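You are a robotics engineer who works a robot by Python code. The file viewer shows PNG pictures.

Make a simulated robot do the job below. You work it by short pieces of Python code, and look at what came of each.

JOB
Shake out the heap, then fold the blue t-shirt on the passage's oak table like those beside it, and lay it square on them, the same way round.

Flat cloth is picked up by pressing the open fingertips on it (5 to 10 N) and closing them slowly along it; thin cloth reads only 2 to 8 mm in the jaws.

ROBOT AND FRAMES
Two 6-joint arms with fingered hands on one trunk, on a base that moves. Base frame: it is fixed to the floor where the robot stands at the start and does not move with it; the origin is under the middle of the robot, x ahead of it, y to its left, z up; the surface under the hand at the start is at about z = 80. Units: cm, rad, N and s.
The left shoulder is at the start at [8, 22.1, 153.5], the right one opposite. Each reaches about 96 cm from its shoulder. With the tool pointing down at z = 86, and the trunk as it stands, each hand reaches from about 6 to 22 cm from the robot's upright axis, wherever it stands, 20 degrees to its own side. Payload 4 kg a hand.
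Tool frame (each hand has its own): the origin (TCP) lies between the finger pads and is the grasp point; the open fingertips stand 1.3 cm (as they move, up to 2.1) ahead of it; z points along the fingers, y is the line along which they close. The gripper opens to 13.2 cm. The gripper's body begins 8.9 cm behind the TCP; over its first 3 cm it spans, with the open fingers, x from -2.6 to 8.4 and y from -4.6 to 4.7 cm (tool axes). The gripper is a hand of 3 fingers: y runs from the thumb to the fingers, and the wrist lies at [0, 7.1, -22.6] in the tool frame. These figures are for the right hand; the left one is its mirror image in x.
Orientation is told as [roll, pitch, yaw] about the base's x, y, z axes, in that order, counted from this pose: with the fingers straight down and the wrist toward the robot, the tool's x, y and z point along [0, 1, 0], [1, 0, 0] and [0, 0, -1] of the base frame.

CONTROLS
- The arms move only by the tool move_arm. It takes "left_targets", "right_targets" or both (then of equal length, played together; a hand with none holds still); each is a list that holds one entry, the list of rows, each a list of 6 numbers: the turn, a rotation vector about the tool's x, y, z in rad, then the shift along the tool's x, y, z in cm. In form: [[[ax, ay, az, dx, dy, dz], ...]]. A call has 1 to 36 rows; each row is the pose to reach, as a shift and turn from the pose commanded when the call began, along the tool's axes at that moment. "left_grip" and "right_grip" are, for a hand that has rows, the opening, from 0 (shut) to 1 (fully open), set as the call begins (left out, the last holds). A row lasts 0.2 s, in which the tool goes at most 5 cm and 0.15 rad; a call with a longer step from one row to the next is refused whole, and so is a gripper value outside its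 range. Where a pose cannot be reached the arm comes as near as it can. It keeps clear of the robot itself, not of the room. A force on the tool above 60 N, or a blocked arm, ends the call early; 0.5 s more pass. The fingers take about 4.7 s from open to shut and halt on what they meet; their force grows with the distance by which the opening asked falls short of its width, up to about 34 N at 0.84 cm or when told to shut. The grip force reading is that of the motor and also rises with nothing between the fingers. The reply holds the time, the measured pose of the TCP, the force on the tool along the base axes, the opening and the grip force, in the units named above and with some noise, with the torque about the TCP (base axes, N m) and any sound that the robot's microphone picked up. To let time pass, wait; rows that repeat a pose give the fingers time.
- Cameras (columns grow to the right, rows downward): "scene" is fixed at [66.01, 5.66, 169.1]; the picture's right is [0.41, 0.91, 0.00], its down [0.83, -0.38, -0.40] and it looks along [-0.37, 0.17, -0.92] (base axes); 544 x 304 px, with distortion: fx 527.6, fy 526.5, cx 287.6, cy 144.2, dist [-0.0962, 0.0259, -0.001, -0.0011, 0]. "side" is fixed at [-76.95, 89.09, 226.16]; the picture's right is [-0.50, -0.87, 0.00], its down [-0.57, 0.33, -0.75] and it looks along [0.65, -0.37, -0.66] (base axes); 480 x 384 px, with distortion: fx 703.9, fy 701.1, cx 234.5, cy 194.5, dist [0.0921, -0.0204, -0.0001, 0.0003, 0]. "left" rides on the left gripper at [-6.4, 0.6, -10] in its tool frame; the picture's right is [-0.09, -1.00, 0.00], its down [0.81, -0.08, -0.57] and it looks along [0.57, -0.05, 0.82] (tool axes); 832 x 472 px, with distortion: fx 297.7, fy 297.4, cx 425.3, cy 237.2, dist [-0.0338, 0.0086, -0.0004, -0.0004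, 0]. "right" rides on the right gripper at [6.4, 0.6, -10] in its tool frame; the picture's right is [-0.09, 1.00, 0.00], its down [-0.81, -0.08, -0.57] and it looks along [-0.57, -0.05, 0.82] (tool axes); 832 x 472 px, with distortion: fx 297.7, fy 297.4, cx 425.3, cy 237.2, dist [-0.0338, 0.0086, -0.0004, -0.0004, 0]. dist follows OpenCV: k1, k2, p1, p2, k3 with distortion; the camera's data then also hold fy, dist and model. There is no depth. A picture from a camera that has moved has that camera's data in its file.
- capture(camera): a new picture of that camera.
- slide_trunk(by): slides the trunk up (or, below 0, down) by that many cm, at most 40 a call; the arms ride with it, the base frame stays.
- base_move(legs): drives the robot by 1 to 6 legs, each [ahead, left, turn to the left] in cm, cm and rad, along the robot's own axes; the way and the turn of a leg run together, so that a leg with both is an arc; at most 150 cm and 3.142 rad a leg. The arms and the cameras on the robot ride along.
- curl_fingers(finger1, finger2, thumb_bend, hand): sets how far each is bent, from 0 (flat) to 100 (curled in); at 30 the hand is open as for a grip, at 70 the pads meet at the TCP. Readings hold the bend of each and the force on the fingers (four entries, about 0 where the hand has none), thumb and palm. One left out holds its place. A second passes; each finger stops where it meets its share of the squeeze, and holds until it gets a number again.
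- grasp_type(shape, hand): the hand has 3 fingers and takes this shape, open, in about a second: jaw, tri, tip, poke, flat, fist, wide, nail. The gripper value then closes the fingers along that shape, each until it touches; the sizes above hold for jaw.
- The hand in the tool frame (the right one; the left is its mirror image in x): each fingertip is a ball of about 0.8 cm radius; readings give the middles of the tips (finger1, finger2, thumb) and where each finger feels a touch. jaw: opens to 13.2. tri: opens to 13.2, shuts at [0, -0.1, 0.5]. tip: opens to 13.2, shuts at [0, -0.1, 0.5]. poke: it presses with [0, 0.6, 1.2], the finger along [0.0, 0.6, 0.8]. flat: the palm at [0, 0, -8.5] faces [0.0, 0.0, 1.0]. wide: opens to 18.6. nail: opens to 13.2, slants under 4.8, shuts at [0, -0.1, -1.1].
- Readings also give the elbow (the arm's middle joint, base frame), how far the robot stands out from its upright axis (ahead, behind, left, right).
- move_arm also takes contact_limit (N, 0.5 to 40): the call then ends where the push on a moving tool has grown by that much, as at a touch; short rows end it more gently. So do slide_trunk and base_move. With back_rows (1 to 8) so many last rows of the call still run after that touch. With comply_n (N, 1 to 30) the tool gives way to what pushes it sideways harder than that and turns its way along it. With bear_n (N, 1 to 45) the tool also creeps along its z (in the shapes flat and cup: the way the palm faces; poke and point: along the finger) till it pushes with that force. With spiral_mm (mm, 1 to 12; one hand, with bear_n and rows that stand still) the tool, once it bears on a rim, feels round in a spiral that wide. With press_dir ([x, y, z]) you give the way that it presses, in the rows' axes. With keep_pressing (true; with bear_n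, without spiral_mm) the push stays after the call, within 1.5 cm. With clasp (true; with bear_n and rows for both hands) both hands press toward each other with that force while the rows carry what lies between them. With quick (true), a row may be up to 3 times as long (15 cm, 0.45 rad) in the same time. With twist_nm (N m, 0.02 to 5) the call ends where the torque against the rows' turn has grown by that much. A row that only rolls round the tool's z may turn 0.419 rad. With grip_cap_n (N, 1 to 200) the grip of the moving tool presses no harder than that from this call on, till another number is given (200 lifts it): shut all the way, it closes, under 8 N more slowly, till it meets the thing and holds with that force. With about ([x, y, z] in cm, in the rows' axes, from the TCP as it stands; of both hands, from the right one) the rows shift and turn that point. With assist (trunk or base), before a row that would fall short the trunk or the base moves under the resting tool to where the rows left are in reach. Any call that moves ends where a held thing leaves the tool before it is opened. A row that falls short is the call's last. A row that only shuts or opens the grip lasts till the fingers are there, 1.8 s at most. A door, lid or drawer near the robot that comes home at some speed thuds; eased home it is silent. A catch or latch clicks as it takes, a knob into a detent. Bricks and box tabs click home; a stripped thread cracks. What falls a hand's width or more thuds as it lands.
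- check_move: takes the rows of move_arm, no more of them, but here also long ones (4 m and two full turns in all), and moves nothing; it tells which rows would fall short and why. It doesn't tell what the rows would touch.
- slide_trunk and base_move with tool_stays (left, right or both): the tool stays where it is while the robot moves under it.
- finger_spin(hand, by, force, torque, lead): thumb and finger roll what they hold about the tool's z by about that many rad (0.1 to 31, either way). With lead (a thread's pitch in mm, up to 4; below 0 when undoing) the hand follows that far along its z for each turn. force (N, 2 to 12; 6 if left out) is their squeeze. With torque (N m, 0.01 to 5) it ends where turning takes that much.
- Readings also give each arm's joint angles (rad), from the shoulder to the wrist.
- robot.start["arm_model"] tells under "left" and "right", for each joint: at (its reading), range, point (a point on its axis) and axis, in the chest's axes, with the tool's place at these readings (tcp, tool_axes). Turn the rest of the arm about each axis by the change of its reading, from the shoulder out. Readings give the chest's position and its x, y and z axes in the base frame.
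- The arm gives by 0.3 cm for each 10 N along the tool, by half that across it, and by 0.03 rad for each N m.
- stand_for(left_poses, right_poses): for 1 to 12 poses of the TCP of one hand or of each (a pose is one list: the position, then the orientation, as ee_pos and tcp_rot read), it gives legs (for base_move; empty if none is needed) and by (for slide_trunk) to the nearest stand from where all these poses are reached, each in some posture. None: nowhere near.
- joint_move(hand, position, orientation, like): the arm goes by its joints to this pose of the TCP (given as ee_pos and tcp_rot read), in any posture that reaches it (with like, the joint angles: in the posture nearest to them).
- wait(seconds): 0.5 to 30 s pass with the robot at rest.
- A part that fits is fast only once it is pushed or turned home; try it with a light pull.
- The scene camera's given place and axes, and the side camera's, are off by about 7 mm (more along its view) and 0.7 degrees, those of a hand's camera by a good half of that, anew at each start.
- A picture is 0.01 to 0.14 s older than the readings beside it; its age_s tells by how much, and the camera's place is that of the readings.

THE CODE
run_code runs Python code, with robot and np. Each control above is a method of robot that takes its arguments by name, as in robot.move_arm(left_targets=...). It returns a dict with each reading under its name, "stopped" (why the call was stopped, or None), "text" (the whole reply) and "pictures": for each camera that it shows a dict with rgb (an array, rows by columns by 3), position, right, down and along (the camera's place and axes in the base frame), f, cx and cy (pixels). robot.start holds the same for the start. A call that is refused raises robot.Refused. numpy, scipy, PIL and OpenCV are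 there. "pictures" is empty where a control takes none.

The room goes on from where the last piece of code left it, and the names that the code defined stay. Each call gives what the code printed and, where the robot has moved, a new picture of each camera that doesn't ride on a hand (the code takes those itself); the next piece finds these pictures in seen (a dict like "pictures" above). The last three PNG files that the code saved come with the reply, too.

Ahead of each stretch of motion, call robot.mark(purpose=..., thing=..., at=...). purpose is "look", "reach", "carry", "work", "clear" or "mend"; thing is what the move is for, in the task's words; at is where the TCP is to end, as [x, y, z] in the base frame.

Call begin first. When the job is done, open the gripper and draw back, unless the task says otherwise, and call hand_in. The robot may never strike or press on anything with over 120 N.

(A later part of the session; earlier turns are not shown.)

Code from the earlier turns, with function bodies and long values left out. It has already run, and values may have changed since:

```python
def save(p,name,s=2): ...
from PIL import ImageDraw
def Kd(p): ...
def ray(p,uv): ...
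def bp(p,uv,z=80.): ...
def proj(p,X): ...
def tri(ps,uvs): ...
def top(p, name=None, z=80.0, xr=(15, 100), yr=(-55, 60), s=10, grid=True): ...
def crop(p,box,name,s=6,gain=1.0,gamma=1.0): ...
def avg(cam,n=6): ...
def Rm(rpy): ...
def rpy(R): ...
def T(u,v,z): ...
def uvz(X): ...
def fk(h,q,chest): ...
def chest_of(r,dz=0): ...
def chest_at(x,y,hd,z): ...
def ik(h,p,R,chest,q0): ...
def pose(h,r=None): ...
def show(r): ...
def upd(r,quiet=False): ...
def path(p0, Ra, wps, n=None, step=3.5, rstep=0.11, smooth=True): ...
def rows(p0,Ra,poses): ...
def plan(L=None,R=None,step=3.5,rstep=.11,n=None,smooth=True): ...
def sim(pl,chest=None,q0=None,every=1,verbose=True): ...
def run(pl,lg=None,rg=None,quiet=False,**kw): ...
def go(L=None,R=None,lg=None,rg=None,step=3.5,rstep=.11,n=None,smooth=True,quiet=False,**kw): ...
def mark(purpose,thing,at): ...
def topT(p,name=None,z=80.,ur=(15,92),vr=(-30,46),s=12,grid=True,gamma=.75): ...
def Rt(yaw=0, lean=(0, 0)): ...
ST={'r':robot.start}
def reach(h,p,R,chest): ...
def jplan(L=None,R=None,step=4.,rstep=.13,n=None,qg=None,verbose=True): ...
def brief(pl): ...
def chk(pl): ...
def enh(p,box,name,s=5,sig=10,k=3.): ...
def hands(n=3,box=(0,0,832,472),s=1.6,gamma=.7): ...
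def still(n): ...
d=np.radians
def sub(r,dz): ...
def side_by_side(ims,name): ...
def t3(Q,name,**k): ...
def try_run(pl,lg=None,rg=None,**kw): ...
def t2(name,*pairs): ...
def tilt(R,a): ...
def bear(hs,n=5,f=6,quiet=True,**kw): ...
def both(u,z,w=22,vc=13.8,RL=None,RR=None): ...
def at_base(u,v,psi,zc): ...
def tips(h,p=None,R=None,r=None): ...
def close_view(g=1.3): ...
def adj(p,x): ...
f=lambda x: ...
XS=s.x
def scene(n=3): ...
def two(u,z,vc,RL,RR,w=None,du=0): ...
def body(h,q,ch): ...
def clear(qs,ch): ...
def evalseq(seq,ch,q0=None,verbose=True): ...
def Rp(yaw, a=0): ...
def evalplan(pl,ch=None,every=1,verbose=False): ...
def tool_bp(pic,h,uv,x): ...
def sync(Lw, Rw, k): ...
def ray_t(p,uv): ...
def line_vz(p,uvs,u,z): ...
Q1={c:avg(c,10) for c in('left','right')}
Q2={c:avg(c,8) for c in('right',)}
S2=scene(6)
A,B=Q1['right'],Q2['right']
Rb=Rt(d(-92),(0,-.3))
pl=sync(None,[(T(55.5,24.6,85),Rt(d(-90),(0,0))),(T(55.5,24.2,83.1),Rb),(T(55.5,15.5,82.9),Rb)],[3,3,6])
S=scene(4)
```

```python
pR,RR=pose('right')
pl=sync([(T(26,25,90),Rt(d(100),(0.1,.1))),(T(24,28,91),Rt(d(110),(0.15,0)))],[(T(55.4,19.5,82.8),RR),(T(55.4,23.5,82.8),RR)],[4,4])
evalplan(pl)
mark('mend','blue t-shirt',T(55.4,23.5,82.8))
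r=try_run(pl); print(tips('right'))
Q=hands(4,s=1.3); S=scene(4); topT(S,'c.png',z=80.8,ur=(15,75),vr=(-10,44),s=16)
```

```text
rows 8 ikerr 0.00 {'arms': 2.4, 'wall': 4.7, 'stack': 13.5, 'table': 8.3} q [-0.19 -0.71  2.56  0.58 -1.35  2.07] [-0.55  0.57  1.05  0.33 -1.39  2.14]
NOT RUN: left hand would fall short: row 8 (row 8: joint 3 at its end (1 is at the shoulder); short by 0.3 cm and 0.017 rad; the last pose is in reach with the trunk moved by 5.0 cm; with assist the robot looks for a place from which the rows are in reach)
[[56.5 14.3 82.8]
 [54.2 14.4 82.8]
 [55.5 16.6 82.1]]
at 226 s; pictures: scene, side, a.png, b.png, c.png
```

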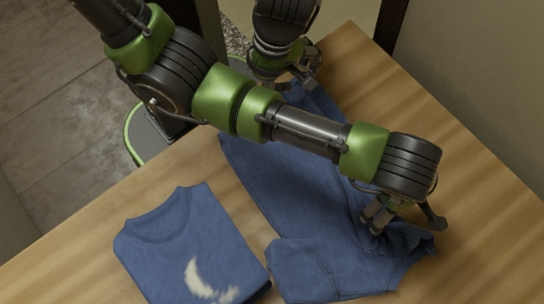

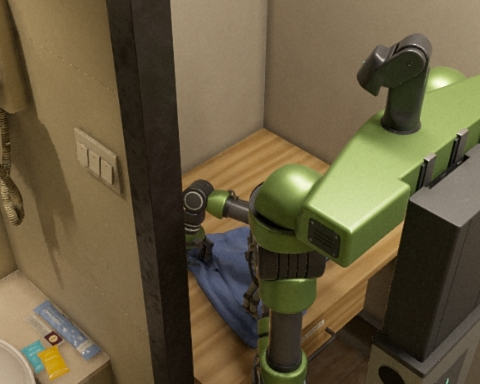

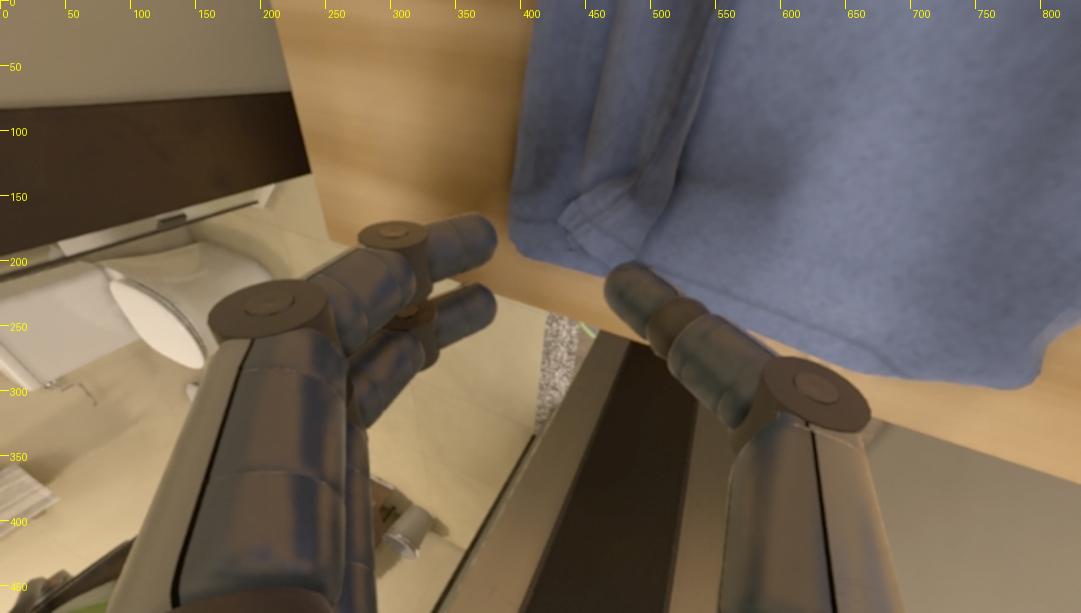

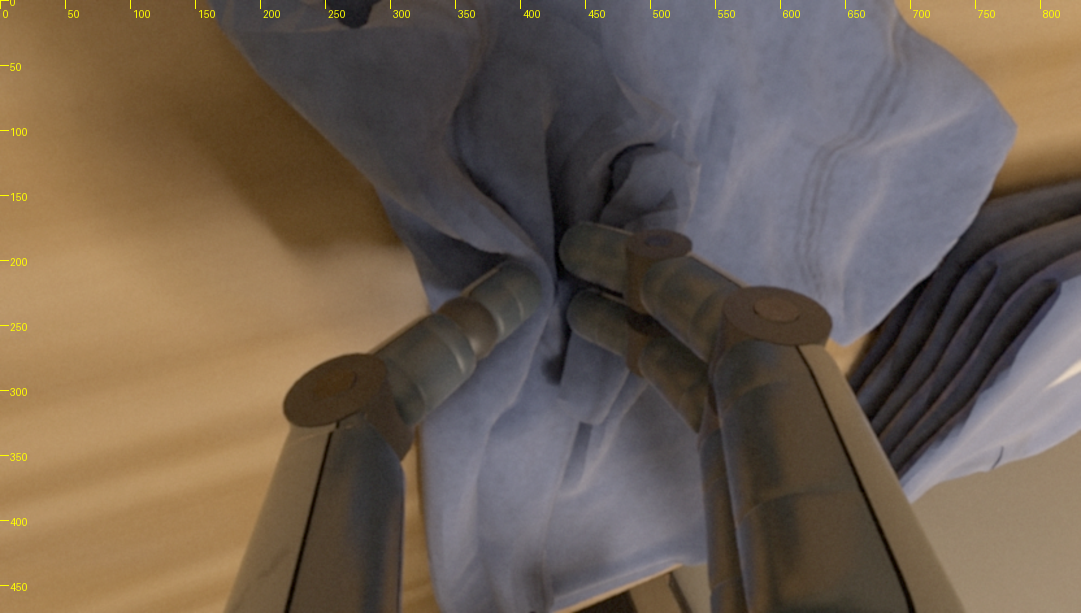

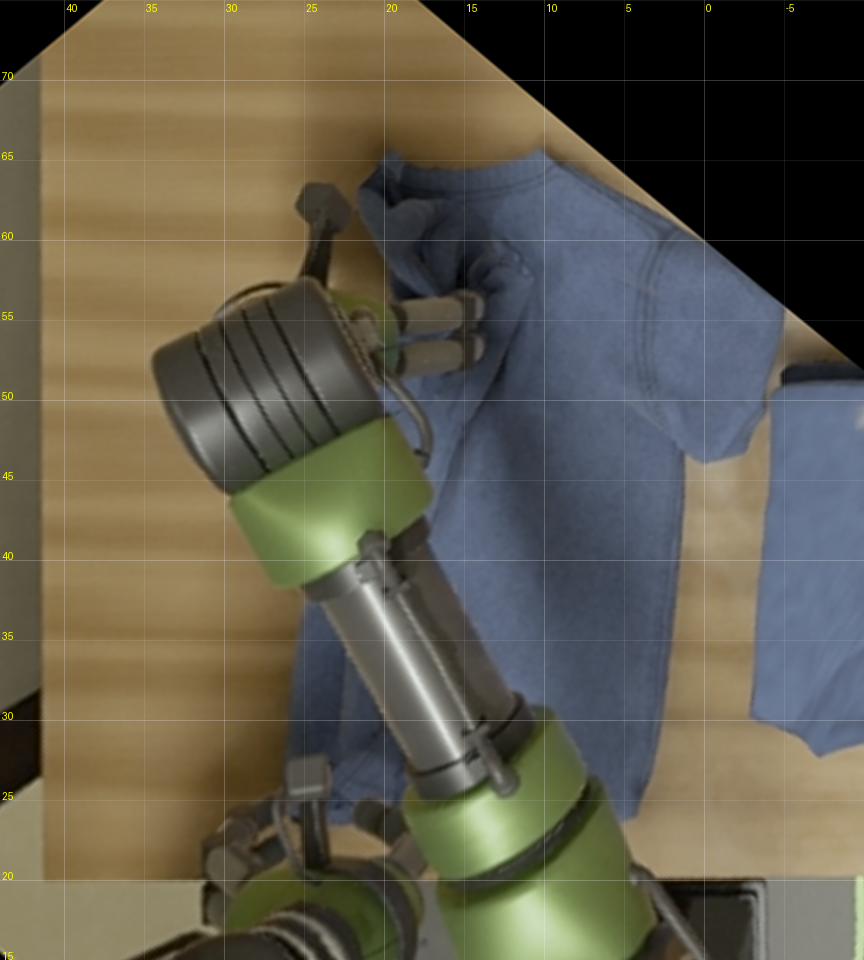

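```python
pl=sync([(T(27,25,88.5),Rt(d(100),(0.1,.1))),(T(26,28,88),Rt(d(108),(0.15,0)))],[(T(55.4,19.5,82.8),RR),(T(55.4,23.5,82.8),RR)],[4,4])
evalplan(pl)
r=try_run(pl); print(tips('right'))
Q=hands(4,s=1.3); S=scene(4); topT(S,'c.png',z=80.8,ur=(15,75),vr=(-10,44),s=16)
```

```text
rows 8 ikerr 0.00 {'arms': 2.2, 'wall': 3.2, 'stack': 13.5, 'table': 8.3} q [-0.16 -0.64  2.45  0.61 -1.35  1.99] [-0.55  0.57  1.05  0.33 -1.39  2.14]
left pos [17.72, 33.92, 88.12] uvz [26.  28.  88.1] rot [-0.148, 0.047, 2.152] F [-0.8, 0.3, 1.3] gap 3.25 gF 0.0 q [-0.17 -0.66  0.    2.46  0.6  -1.33  2.  ]
right pos [47.21, 37.29, 82.71] uvz [55.4 23.5 82.7] rot [0.009, -0.3, -1.346] F [-0.3, -0.7, -1.7] gap 0.5 gF 0.0 q [-0.56  0.56  0.    1.08  0.33 -1.4   2.15]
t 227.9 stopped None chest [-5.4, 14.1, 137.91] [-5.66, 13.93, 0.271]
  > left joints allow a turn about the tool's z of: [0.873, -0.698]
  > right joints allow a turn about the tool's z of: [0.698, -1.047]
[[56.5 22.2 82.6]
 [54.2 22.4 82.5]
 [55.4 24.6 81.8]]
at 228 s; pictures: scene, side, a.png, b.png, c.png
```

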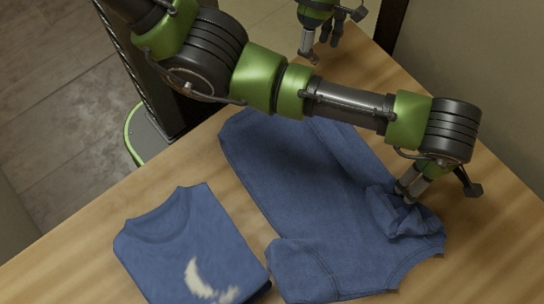

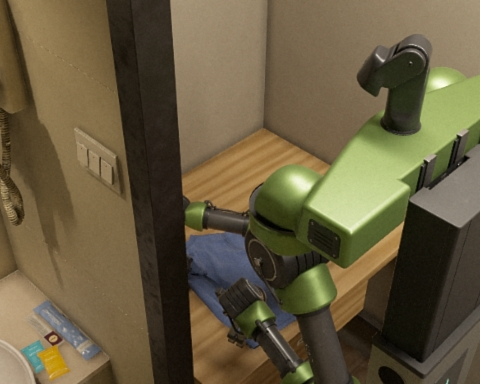

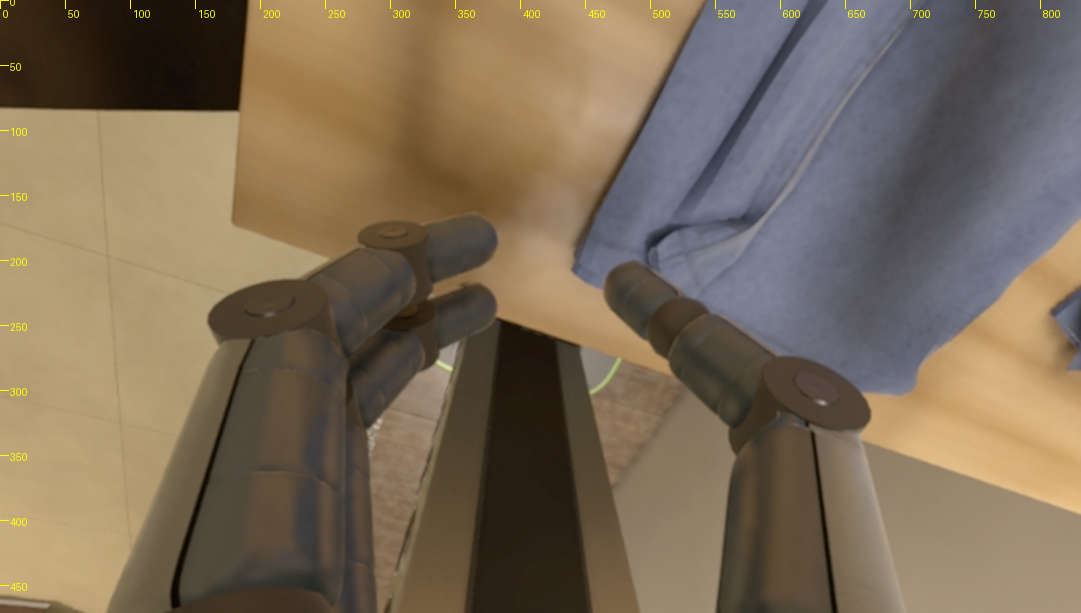

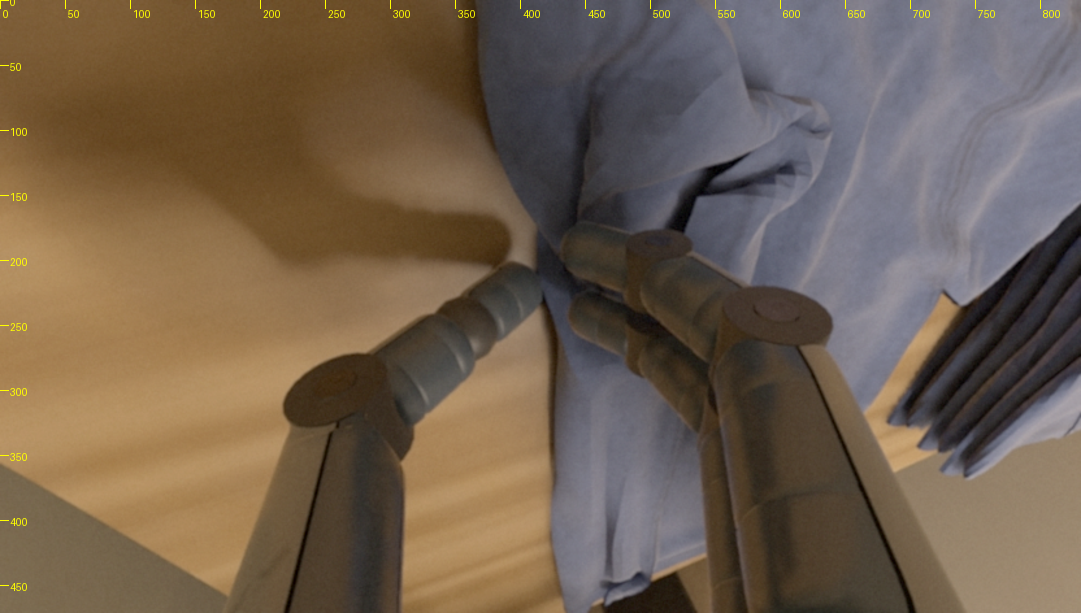

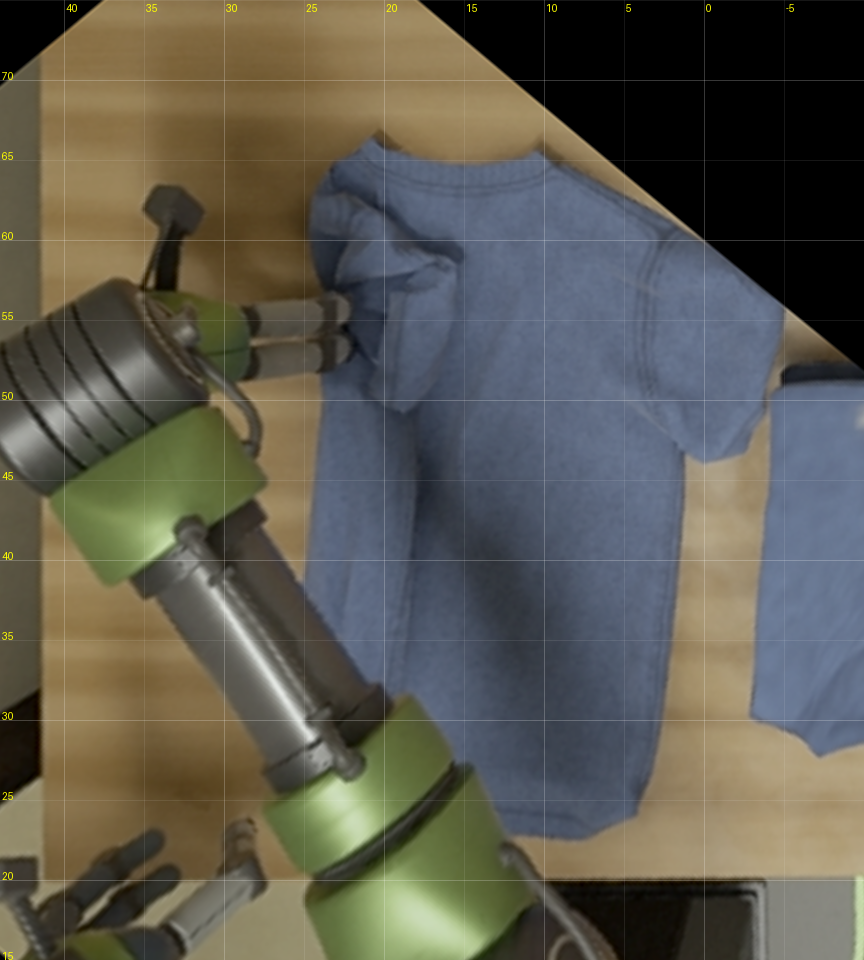

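```python
Qa={c:avg(c,8) for c in('left','right')}; Sa=scene(8)
pl=sync(None,[(T(55.6,23.8,86),Rt(d(-92),(0,-.2))),(T(56.5,17.5,89.5),Rt(d(-92),(0,0.05)))],[2,3])
mark('mend','blue t-shirt',T(56.5,17.5,89.5))
r=try_run(pl,None,.3)
Qb={c:avg(c,8) for c in('left','right')}; Sb=scene(8)
crop(Qb['right'],(300,0,600,300),'a.png',4,gamma=.65,gain=1.2)
crop(Qa['right'],(400,0,700,300),'b.png',4,gamma=.65,gain=1.2)
crop(Sa,(330,150,470,280),'c.png',8,gamma=.65)
print(uvz(Qa['right']['position']),uvz(Qb['right']['position']))
```

```text
left pos [17.7, 33.82, 88.06] uvz [26.  28.  88.1] rot [-0.148, 0.045, 2.152] F [-1.1, 0.6, 1.5] gap 3.25 gF 0.1 q [-0.18 -0.66  0.    2.46  0.6  -1.33  2.  ]
right pos [49.91, 31.81, 89.54] uvz [56.5 17.5 89.5] rot [-0.004, 0.052, -1.333] F [-0.5, -0.1, -0.4] gap 3.72 gF 0.0 q [-0.31  0.42  0.    1.46  0.7  -1.57  2.03]
t 229.5 stopped None chest [-5.37, 14.03, 137.91] [-5.66, 13.93, 0.271]
  > right joints allow a turn about the tool's z of: [0.873, -0.698]
[61.8 25.7 92.5] [63.  16.2 99.5]
at 230 s; pictures: scene, side, a.png, b.png, c.png
```

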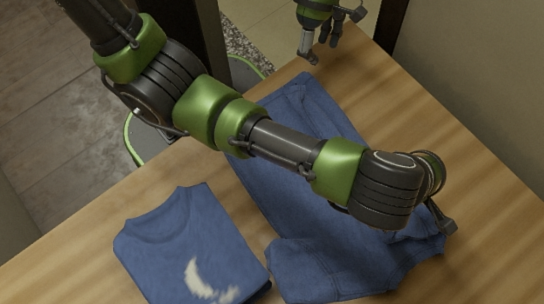

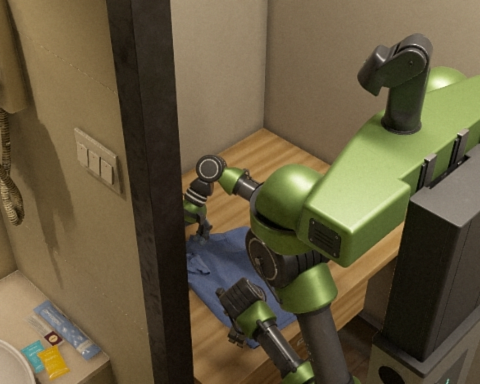

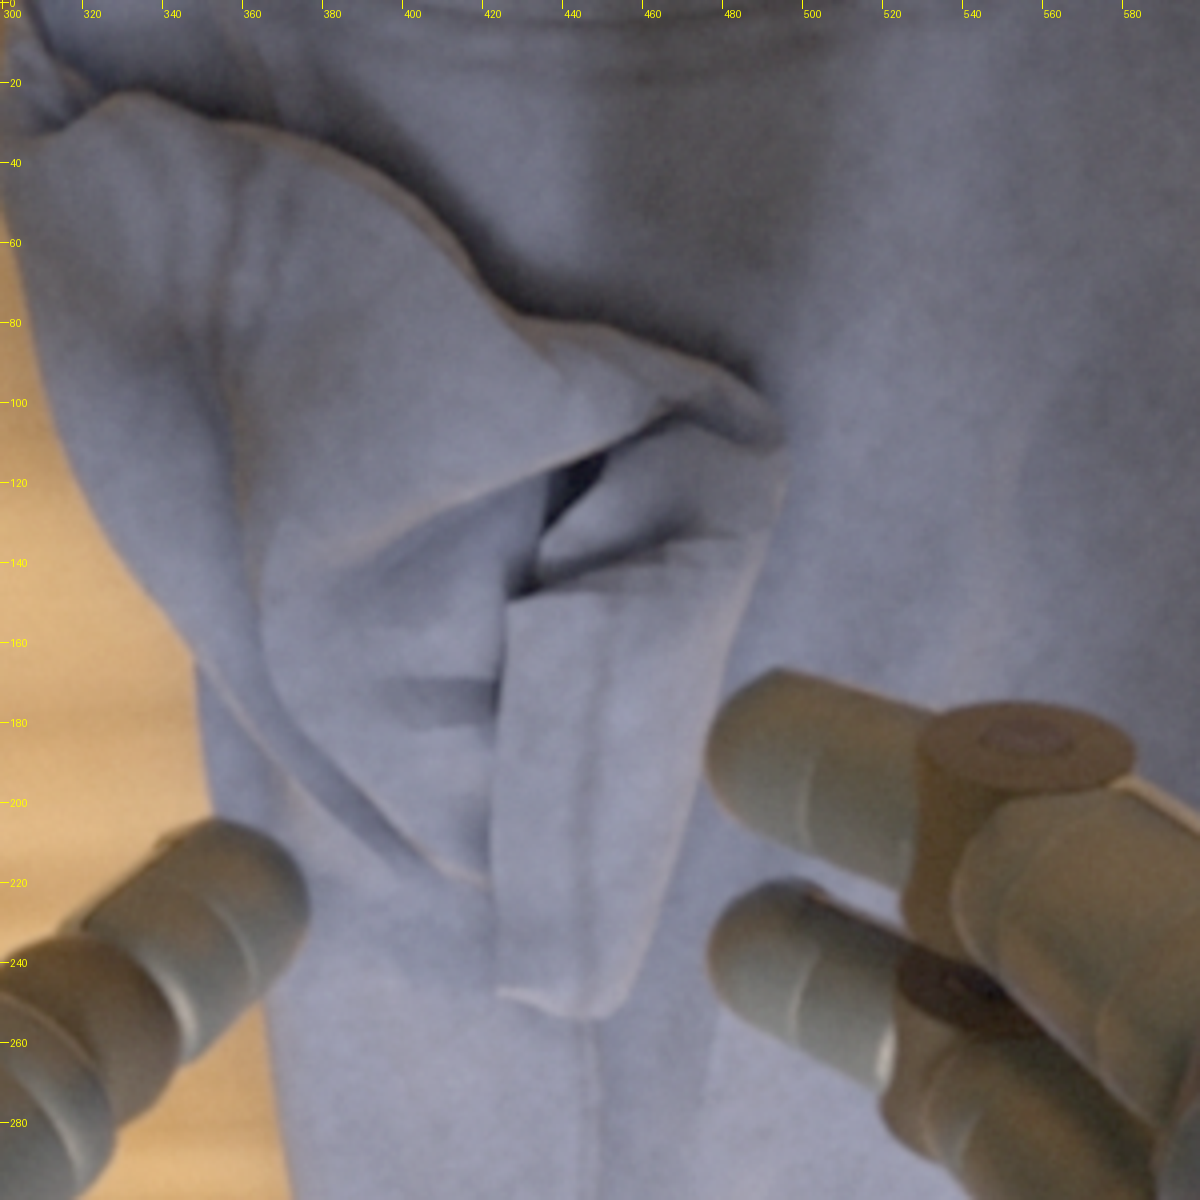

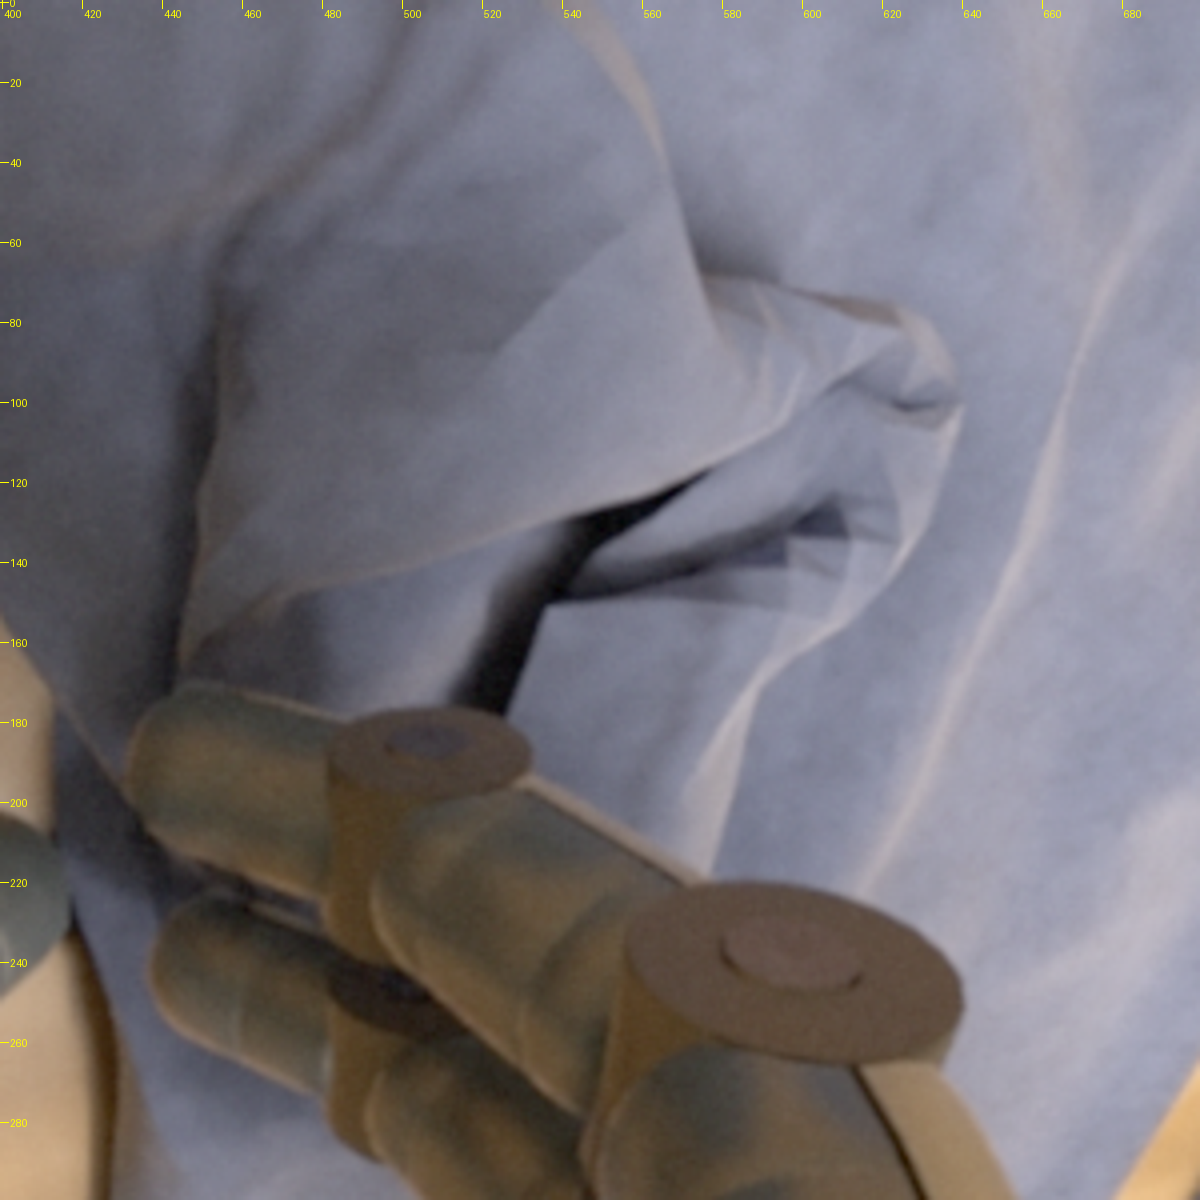

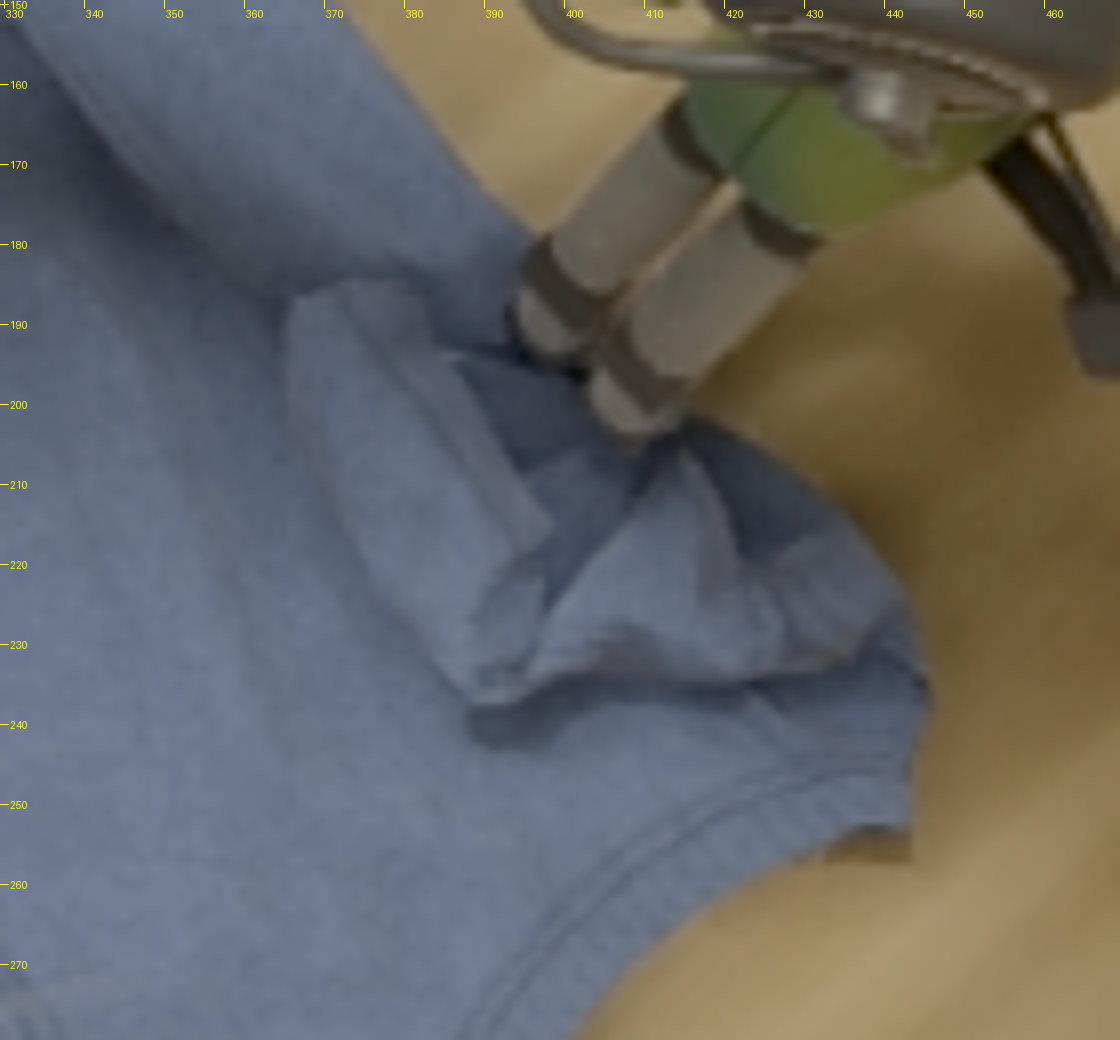

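```python
A,B=Qa['right'],Qb['right']
t2('cuff upper',(A,(536,150)),(B,(426,150)))
t2('cuff upper S',(Sa,(398,215)),(B,(426,150)))
t2('cuff lower',(Sa,(379,184)),(B,(424,246)))
t2('fold lower',(Sa,(366,188)),(B,(456,249)))
t2('fold tip',(A,(638,101)),(B,(494,108)))
t2('crease',(A,(610,94)),(B,(468,101)))
t2('ridge',(A,(470,148)),(B,(380,142)))
t2('notch',(A,(412,172)),(B,(348,165)))
t2('inner',(A,(545,130)),(B,(437,117)))
crop(Qb['left'],(420,60,680,300),'a.png',4.5,gamma=.7,gain=1.2)
crop(Sb,(260,55,360,145),'b.png',10,gamma=.65)
topT(Qb['left'],'c.png',z=81,ur=(18,42),vr=(10,34),s=36)
print(uvz(Qb['left']['position']))
```

```text
cuff upper [56.9 17.9 81.6] [0.0, 0.0]
cuff upper S [57.3 18.  84. ] [0.51, 0.51]
cuff lower [51.1 19.1 84.1] [0.59, 0.59]
fold lower [50.2 17.  83.6] [0.63, 0.63]
fold tip [58.7 13.9 82.6] [0.37, 0.37]
crease [59.2 15.3 82.5] [0.37, 0.37]
ridge [57.5 20.7 81.1] [0.03, 0.03]
notch [56.4 23.3 80.6] [0.35, 0.35]
inner [58.1 17.1 81.1] [0.56, 0.56]
[30.3 30.5 98.9]
at 230 s; pictures: a.png, b.png, c.png
```

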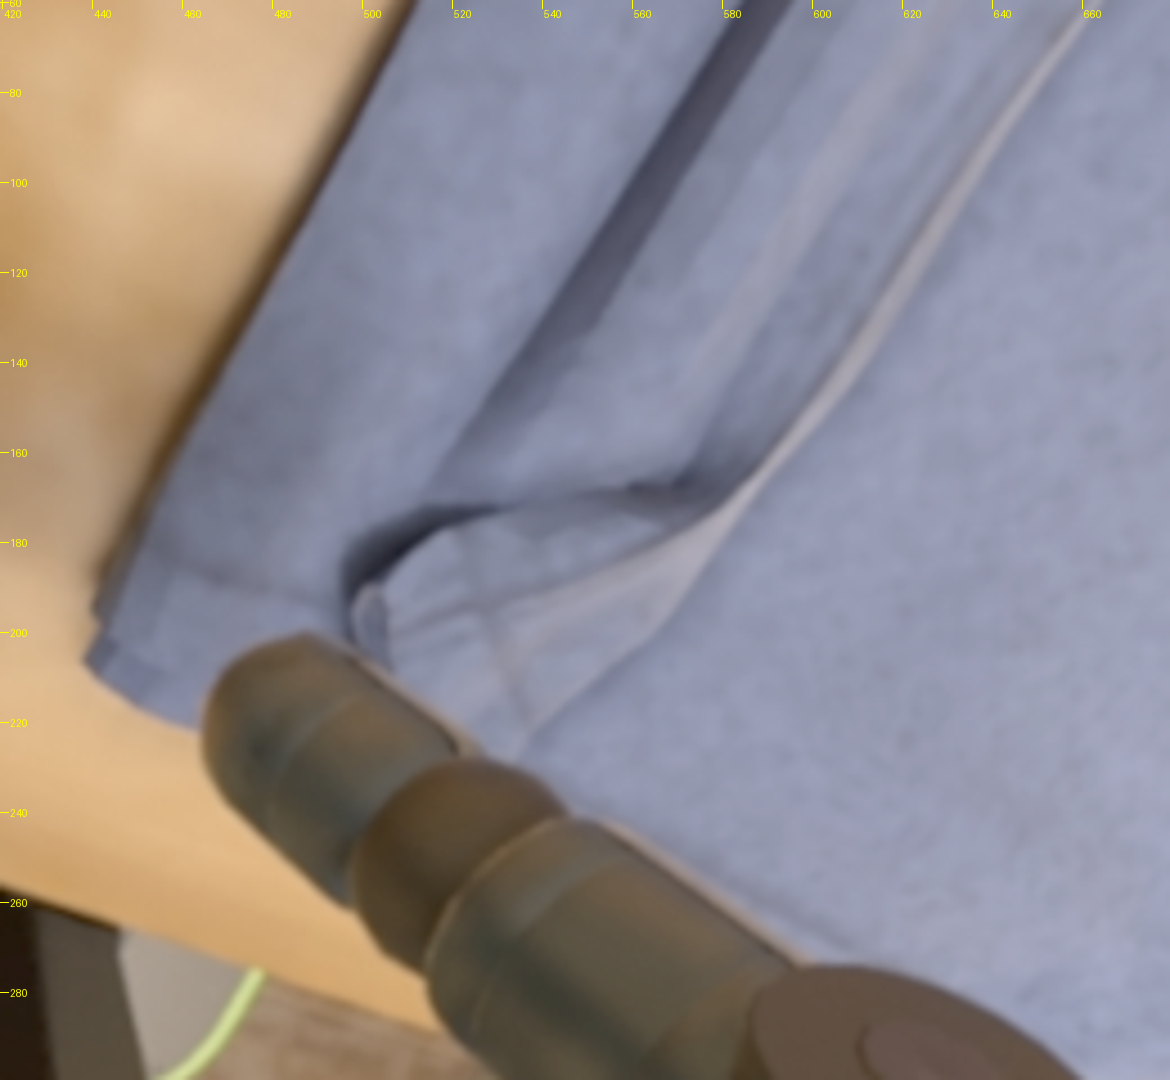

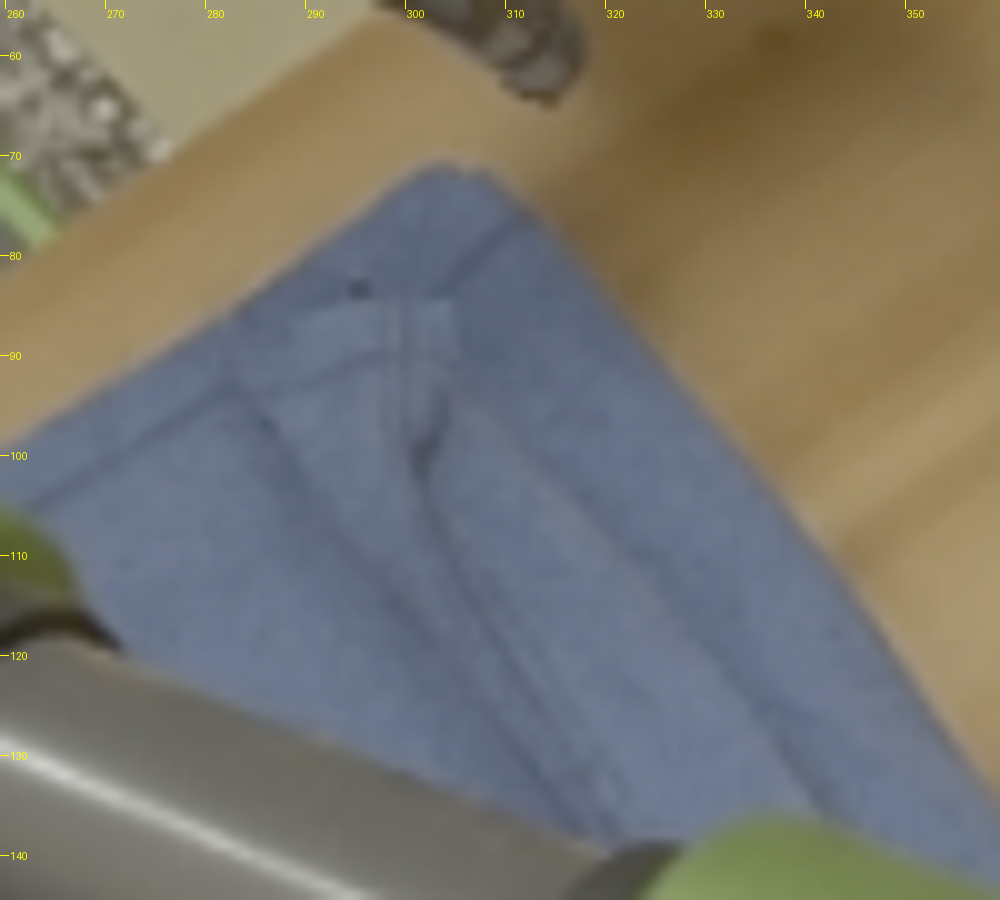

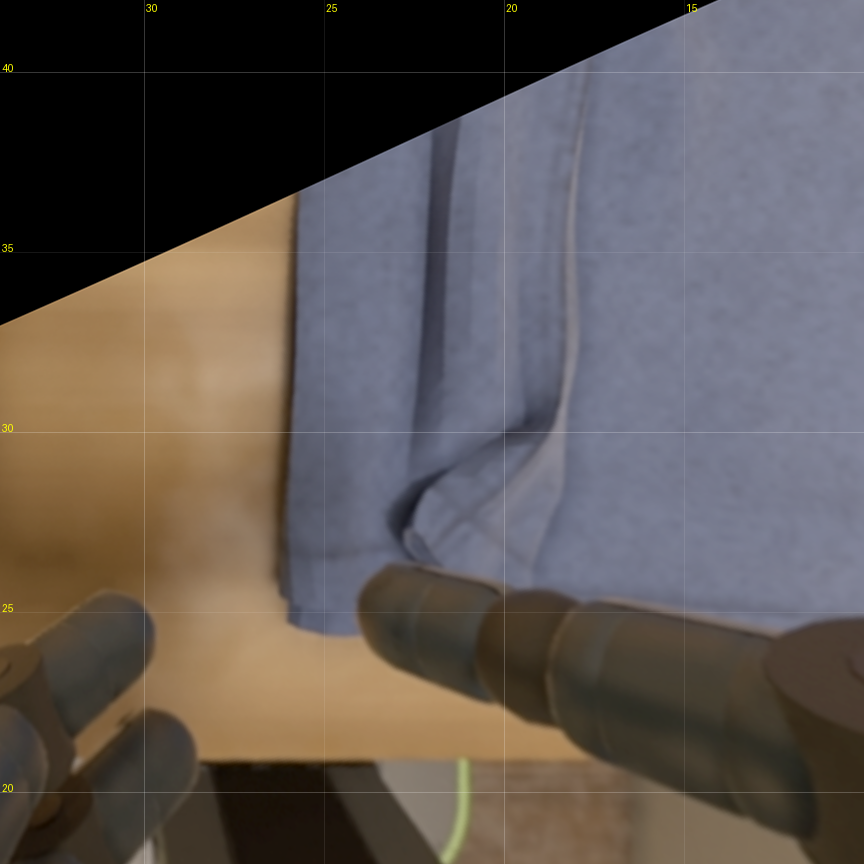

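```python
def draw_tips(pic,h,box,s=5,extra=()):
    p,R=pose(h); im=crop(pic,box,None,s,gamma=.65,gain=1.2); dr=ImageDraw.Draw(im)
    for t in list(ST['r'][h+'_fingertips']):
        X=p+R@np.array(t); uv=proj(pic,X)[0]; rad=.8*297.7/((X-pic['position'])@pic['along'])
        x,y=(uv[0]-box[0]+.5)*s,(uv[1]-box[1]+.5)*s; dr.ellipse([x-rad*s,y-rad*s,x+rad*s,y+rad*s],outline=(255,0,0)); print(h,uv.round(1),round(rad,1))
    for X in extra:
        uv=proj(pic,X)[0]; x,y=(uv[0]-box[0]+.5)*s,(uv[1]-box[1]+.5)*s; dr.ellipse([x-4,y-4,x+4,y+4],outline=(255,255,0))
    return im
draw_tips(Qb['right'],'right',(310,150,540,280)).save('a.png')
draw_tips(Qb['left'],'left',(310,150,540,280)).save('b.png')
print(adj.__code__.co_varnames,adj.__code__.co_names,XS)
```

```text
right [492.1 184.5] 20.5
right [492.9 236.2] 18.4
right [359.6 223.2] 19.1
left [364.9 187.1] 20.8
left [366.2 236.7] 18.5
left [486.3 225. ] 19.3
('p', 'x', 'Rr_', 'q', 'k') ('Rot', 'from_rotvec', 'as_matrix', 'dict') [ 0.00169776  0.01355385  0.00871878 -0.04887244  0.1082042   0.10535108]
at 230 s; pictures: a.png, b.png
```

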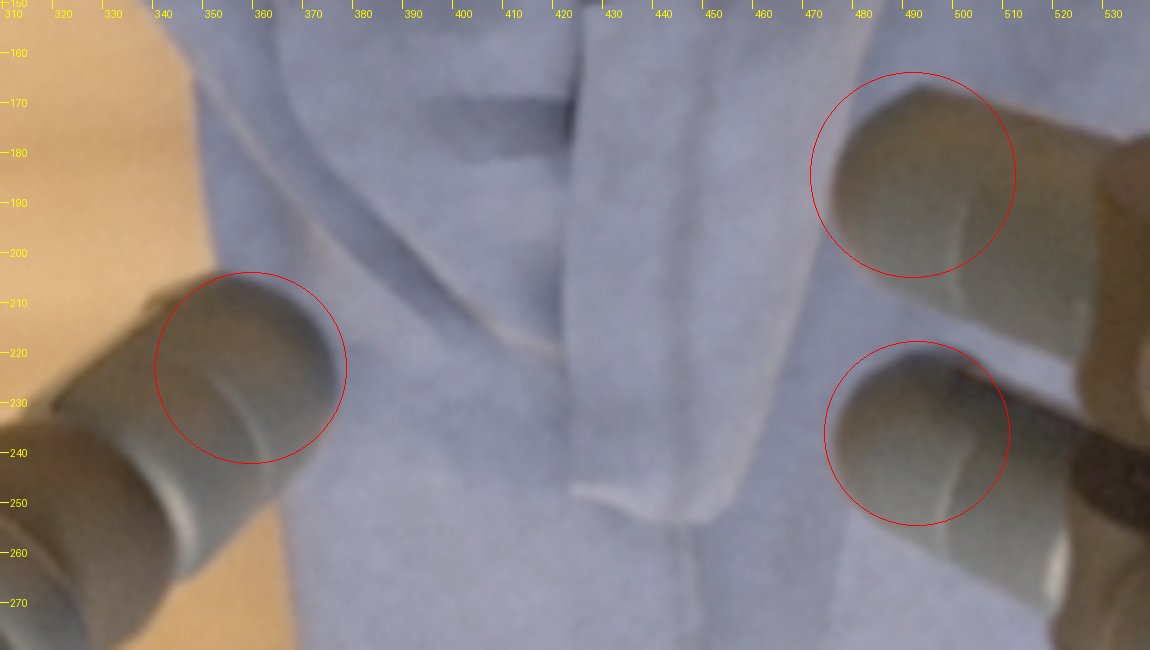

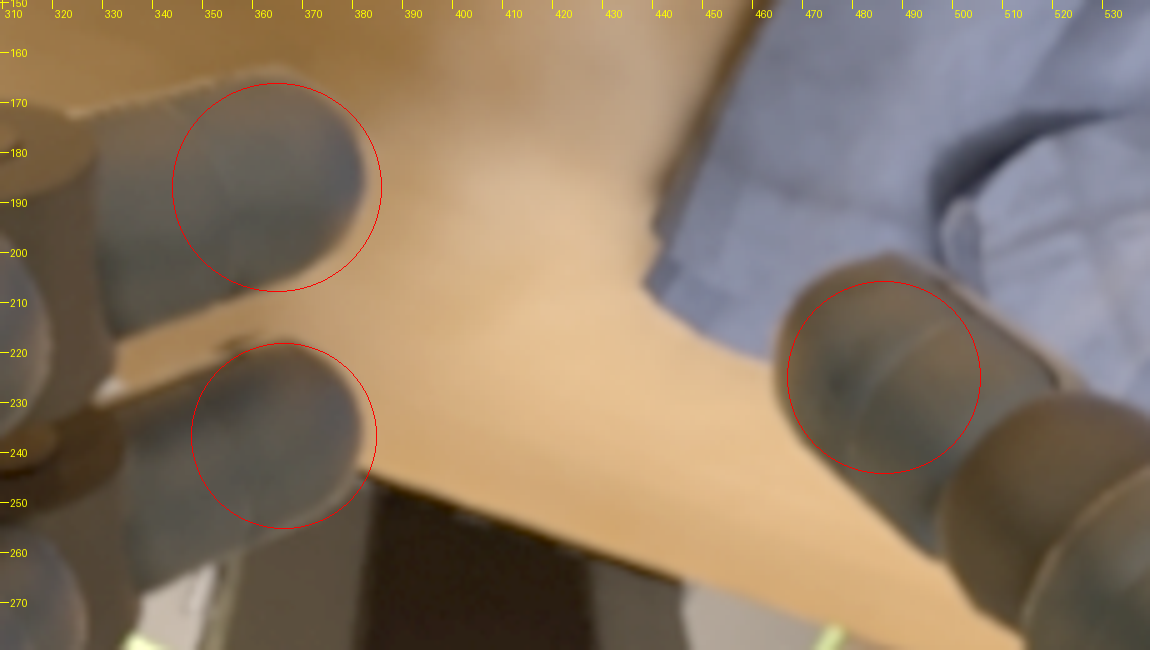

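```python
def at_tip(X,R,off): return (T(*X)-R@np.array(off),R)
Rs_=Rt(d(-92),(0,-.25)); th=(0,-3.25,.41)
pl=sync(None,[at_tip((55,20.6,83.6),Rs_,th)],4)
evalplan(pl)
mark('mend','blue t-shirt',pl['right'][-1][0])
r=try_run(pl,None,.35); print(tips('right'))
Qc={c:avg(c,8) for c in('right',)}; Sc=scene(8)
crop(Qc['right'],(300,0,600,330),'a.png',3.6,gamma=.65,gain=1.2)
crop(Sc,(330,150,470,280),'c.png',8,gamma=.65)
```

```text
rows 4 ikerr 0.00 {'arms': 13.0, 'wall': 3.4, 'stack': 13.0, 'table': 10.5} q [-0.17 -0.65  2.45  0.6  -1.34  2.  ] [-0.45  0.45  1.31  0.39 -1.53  2.08]
left pos [17.7, 33.85, 88.06] uvz [26.  28.  88.1] rot [-0.148, 0.045, 2.152] F [-1.1, 0.9, 1.5] gap 3.25 gF 0.1 q [-0.18 -0.66  0.    2.46  0.6  -1.33  2.  ]
right pos [48.29, 31.4, 84.83] uvz [54.9 17.5 84.8] rot [0.009, -0.255, -1.342] F [-0.7, -0.1, -1.7] gap 4.48 gF 0.1 q [-0.45  0.44  0.    1.34  0.38 -1.54  2.09]
t 230.9 stopped None chest [-5.39, 14.09, 137.91] [-5.66, 13.93, 0.271]
  > right joints allow a turn about the tool's z of: [0.873, -0.873]
[[56.  14.3 85. ]
 [53.5 14.4 85. ]
 [55.  20.5 83.5]]
at 231 s; pictures: scene, side, a.png, c.png
```

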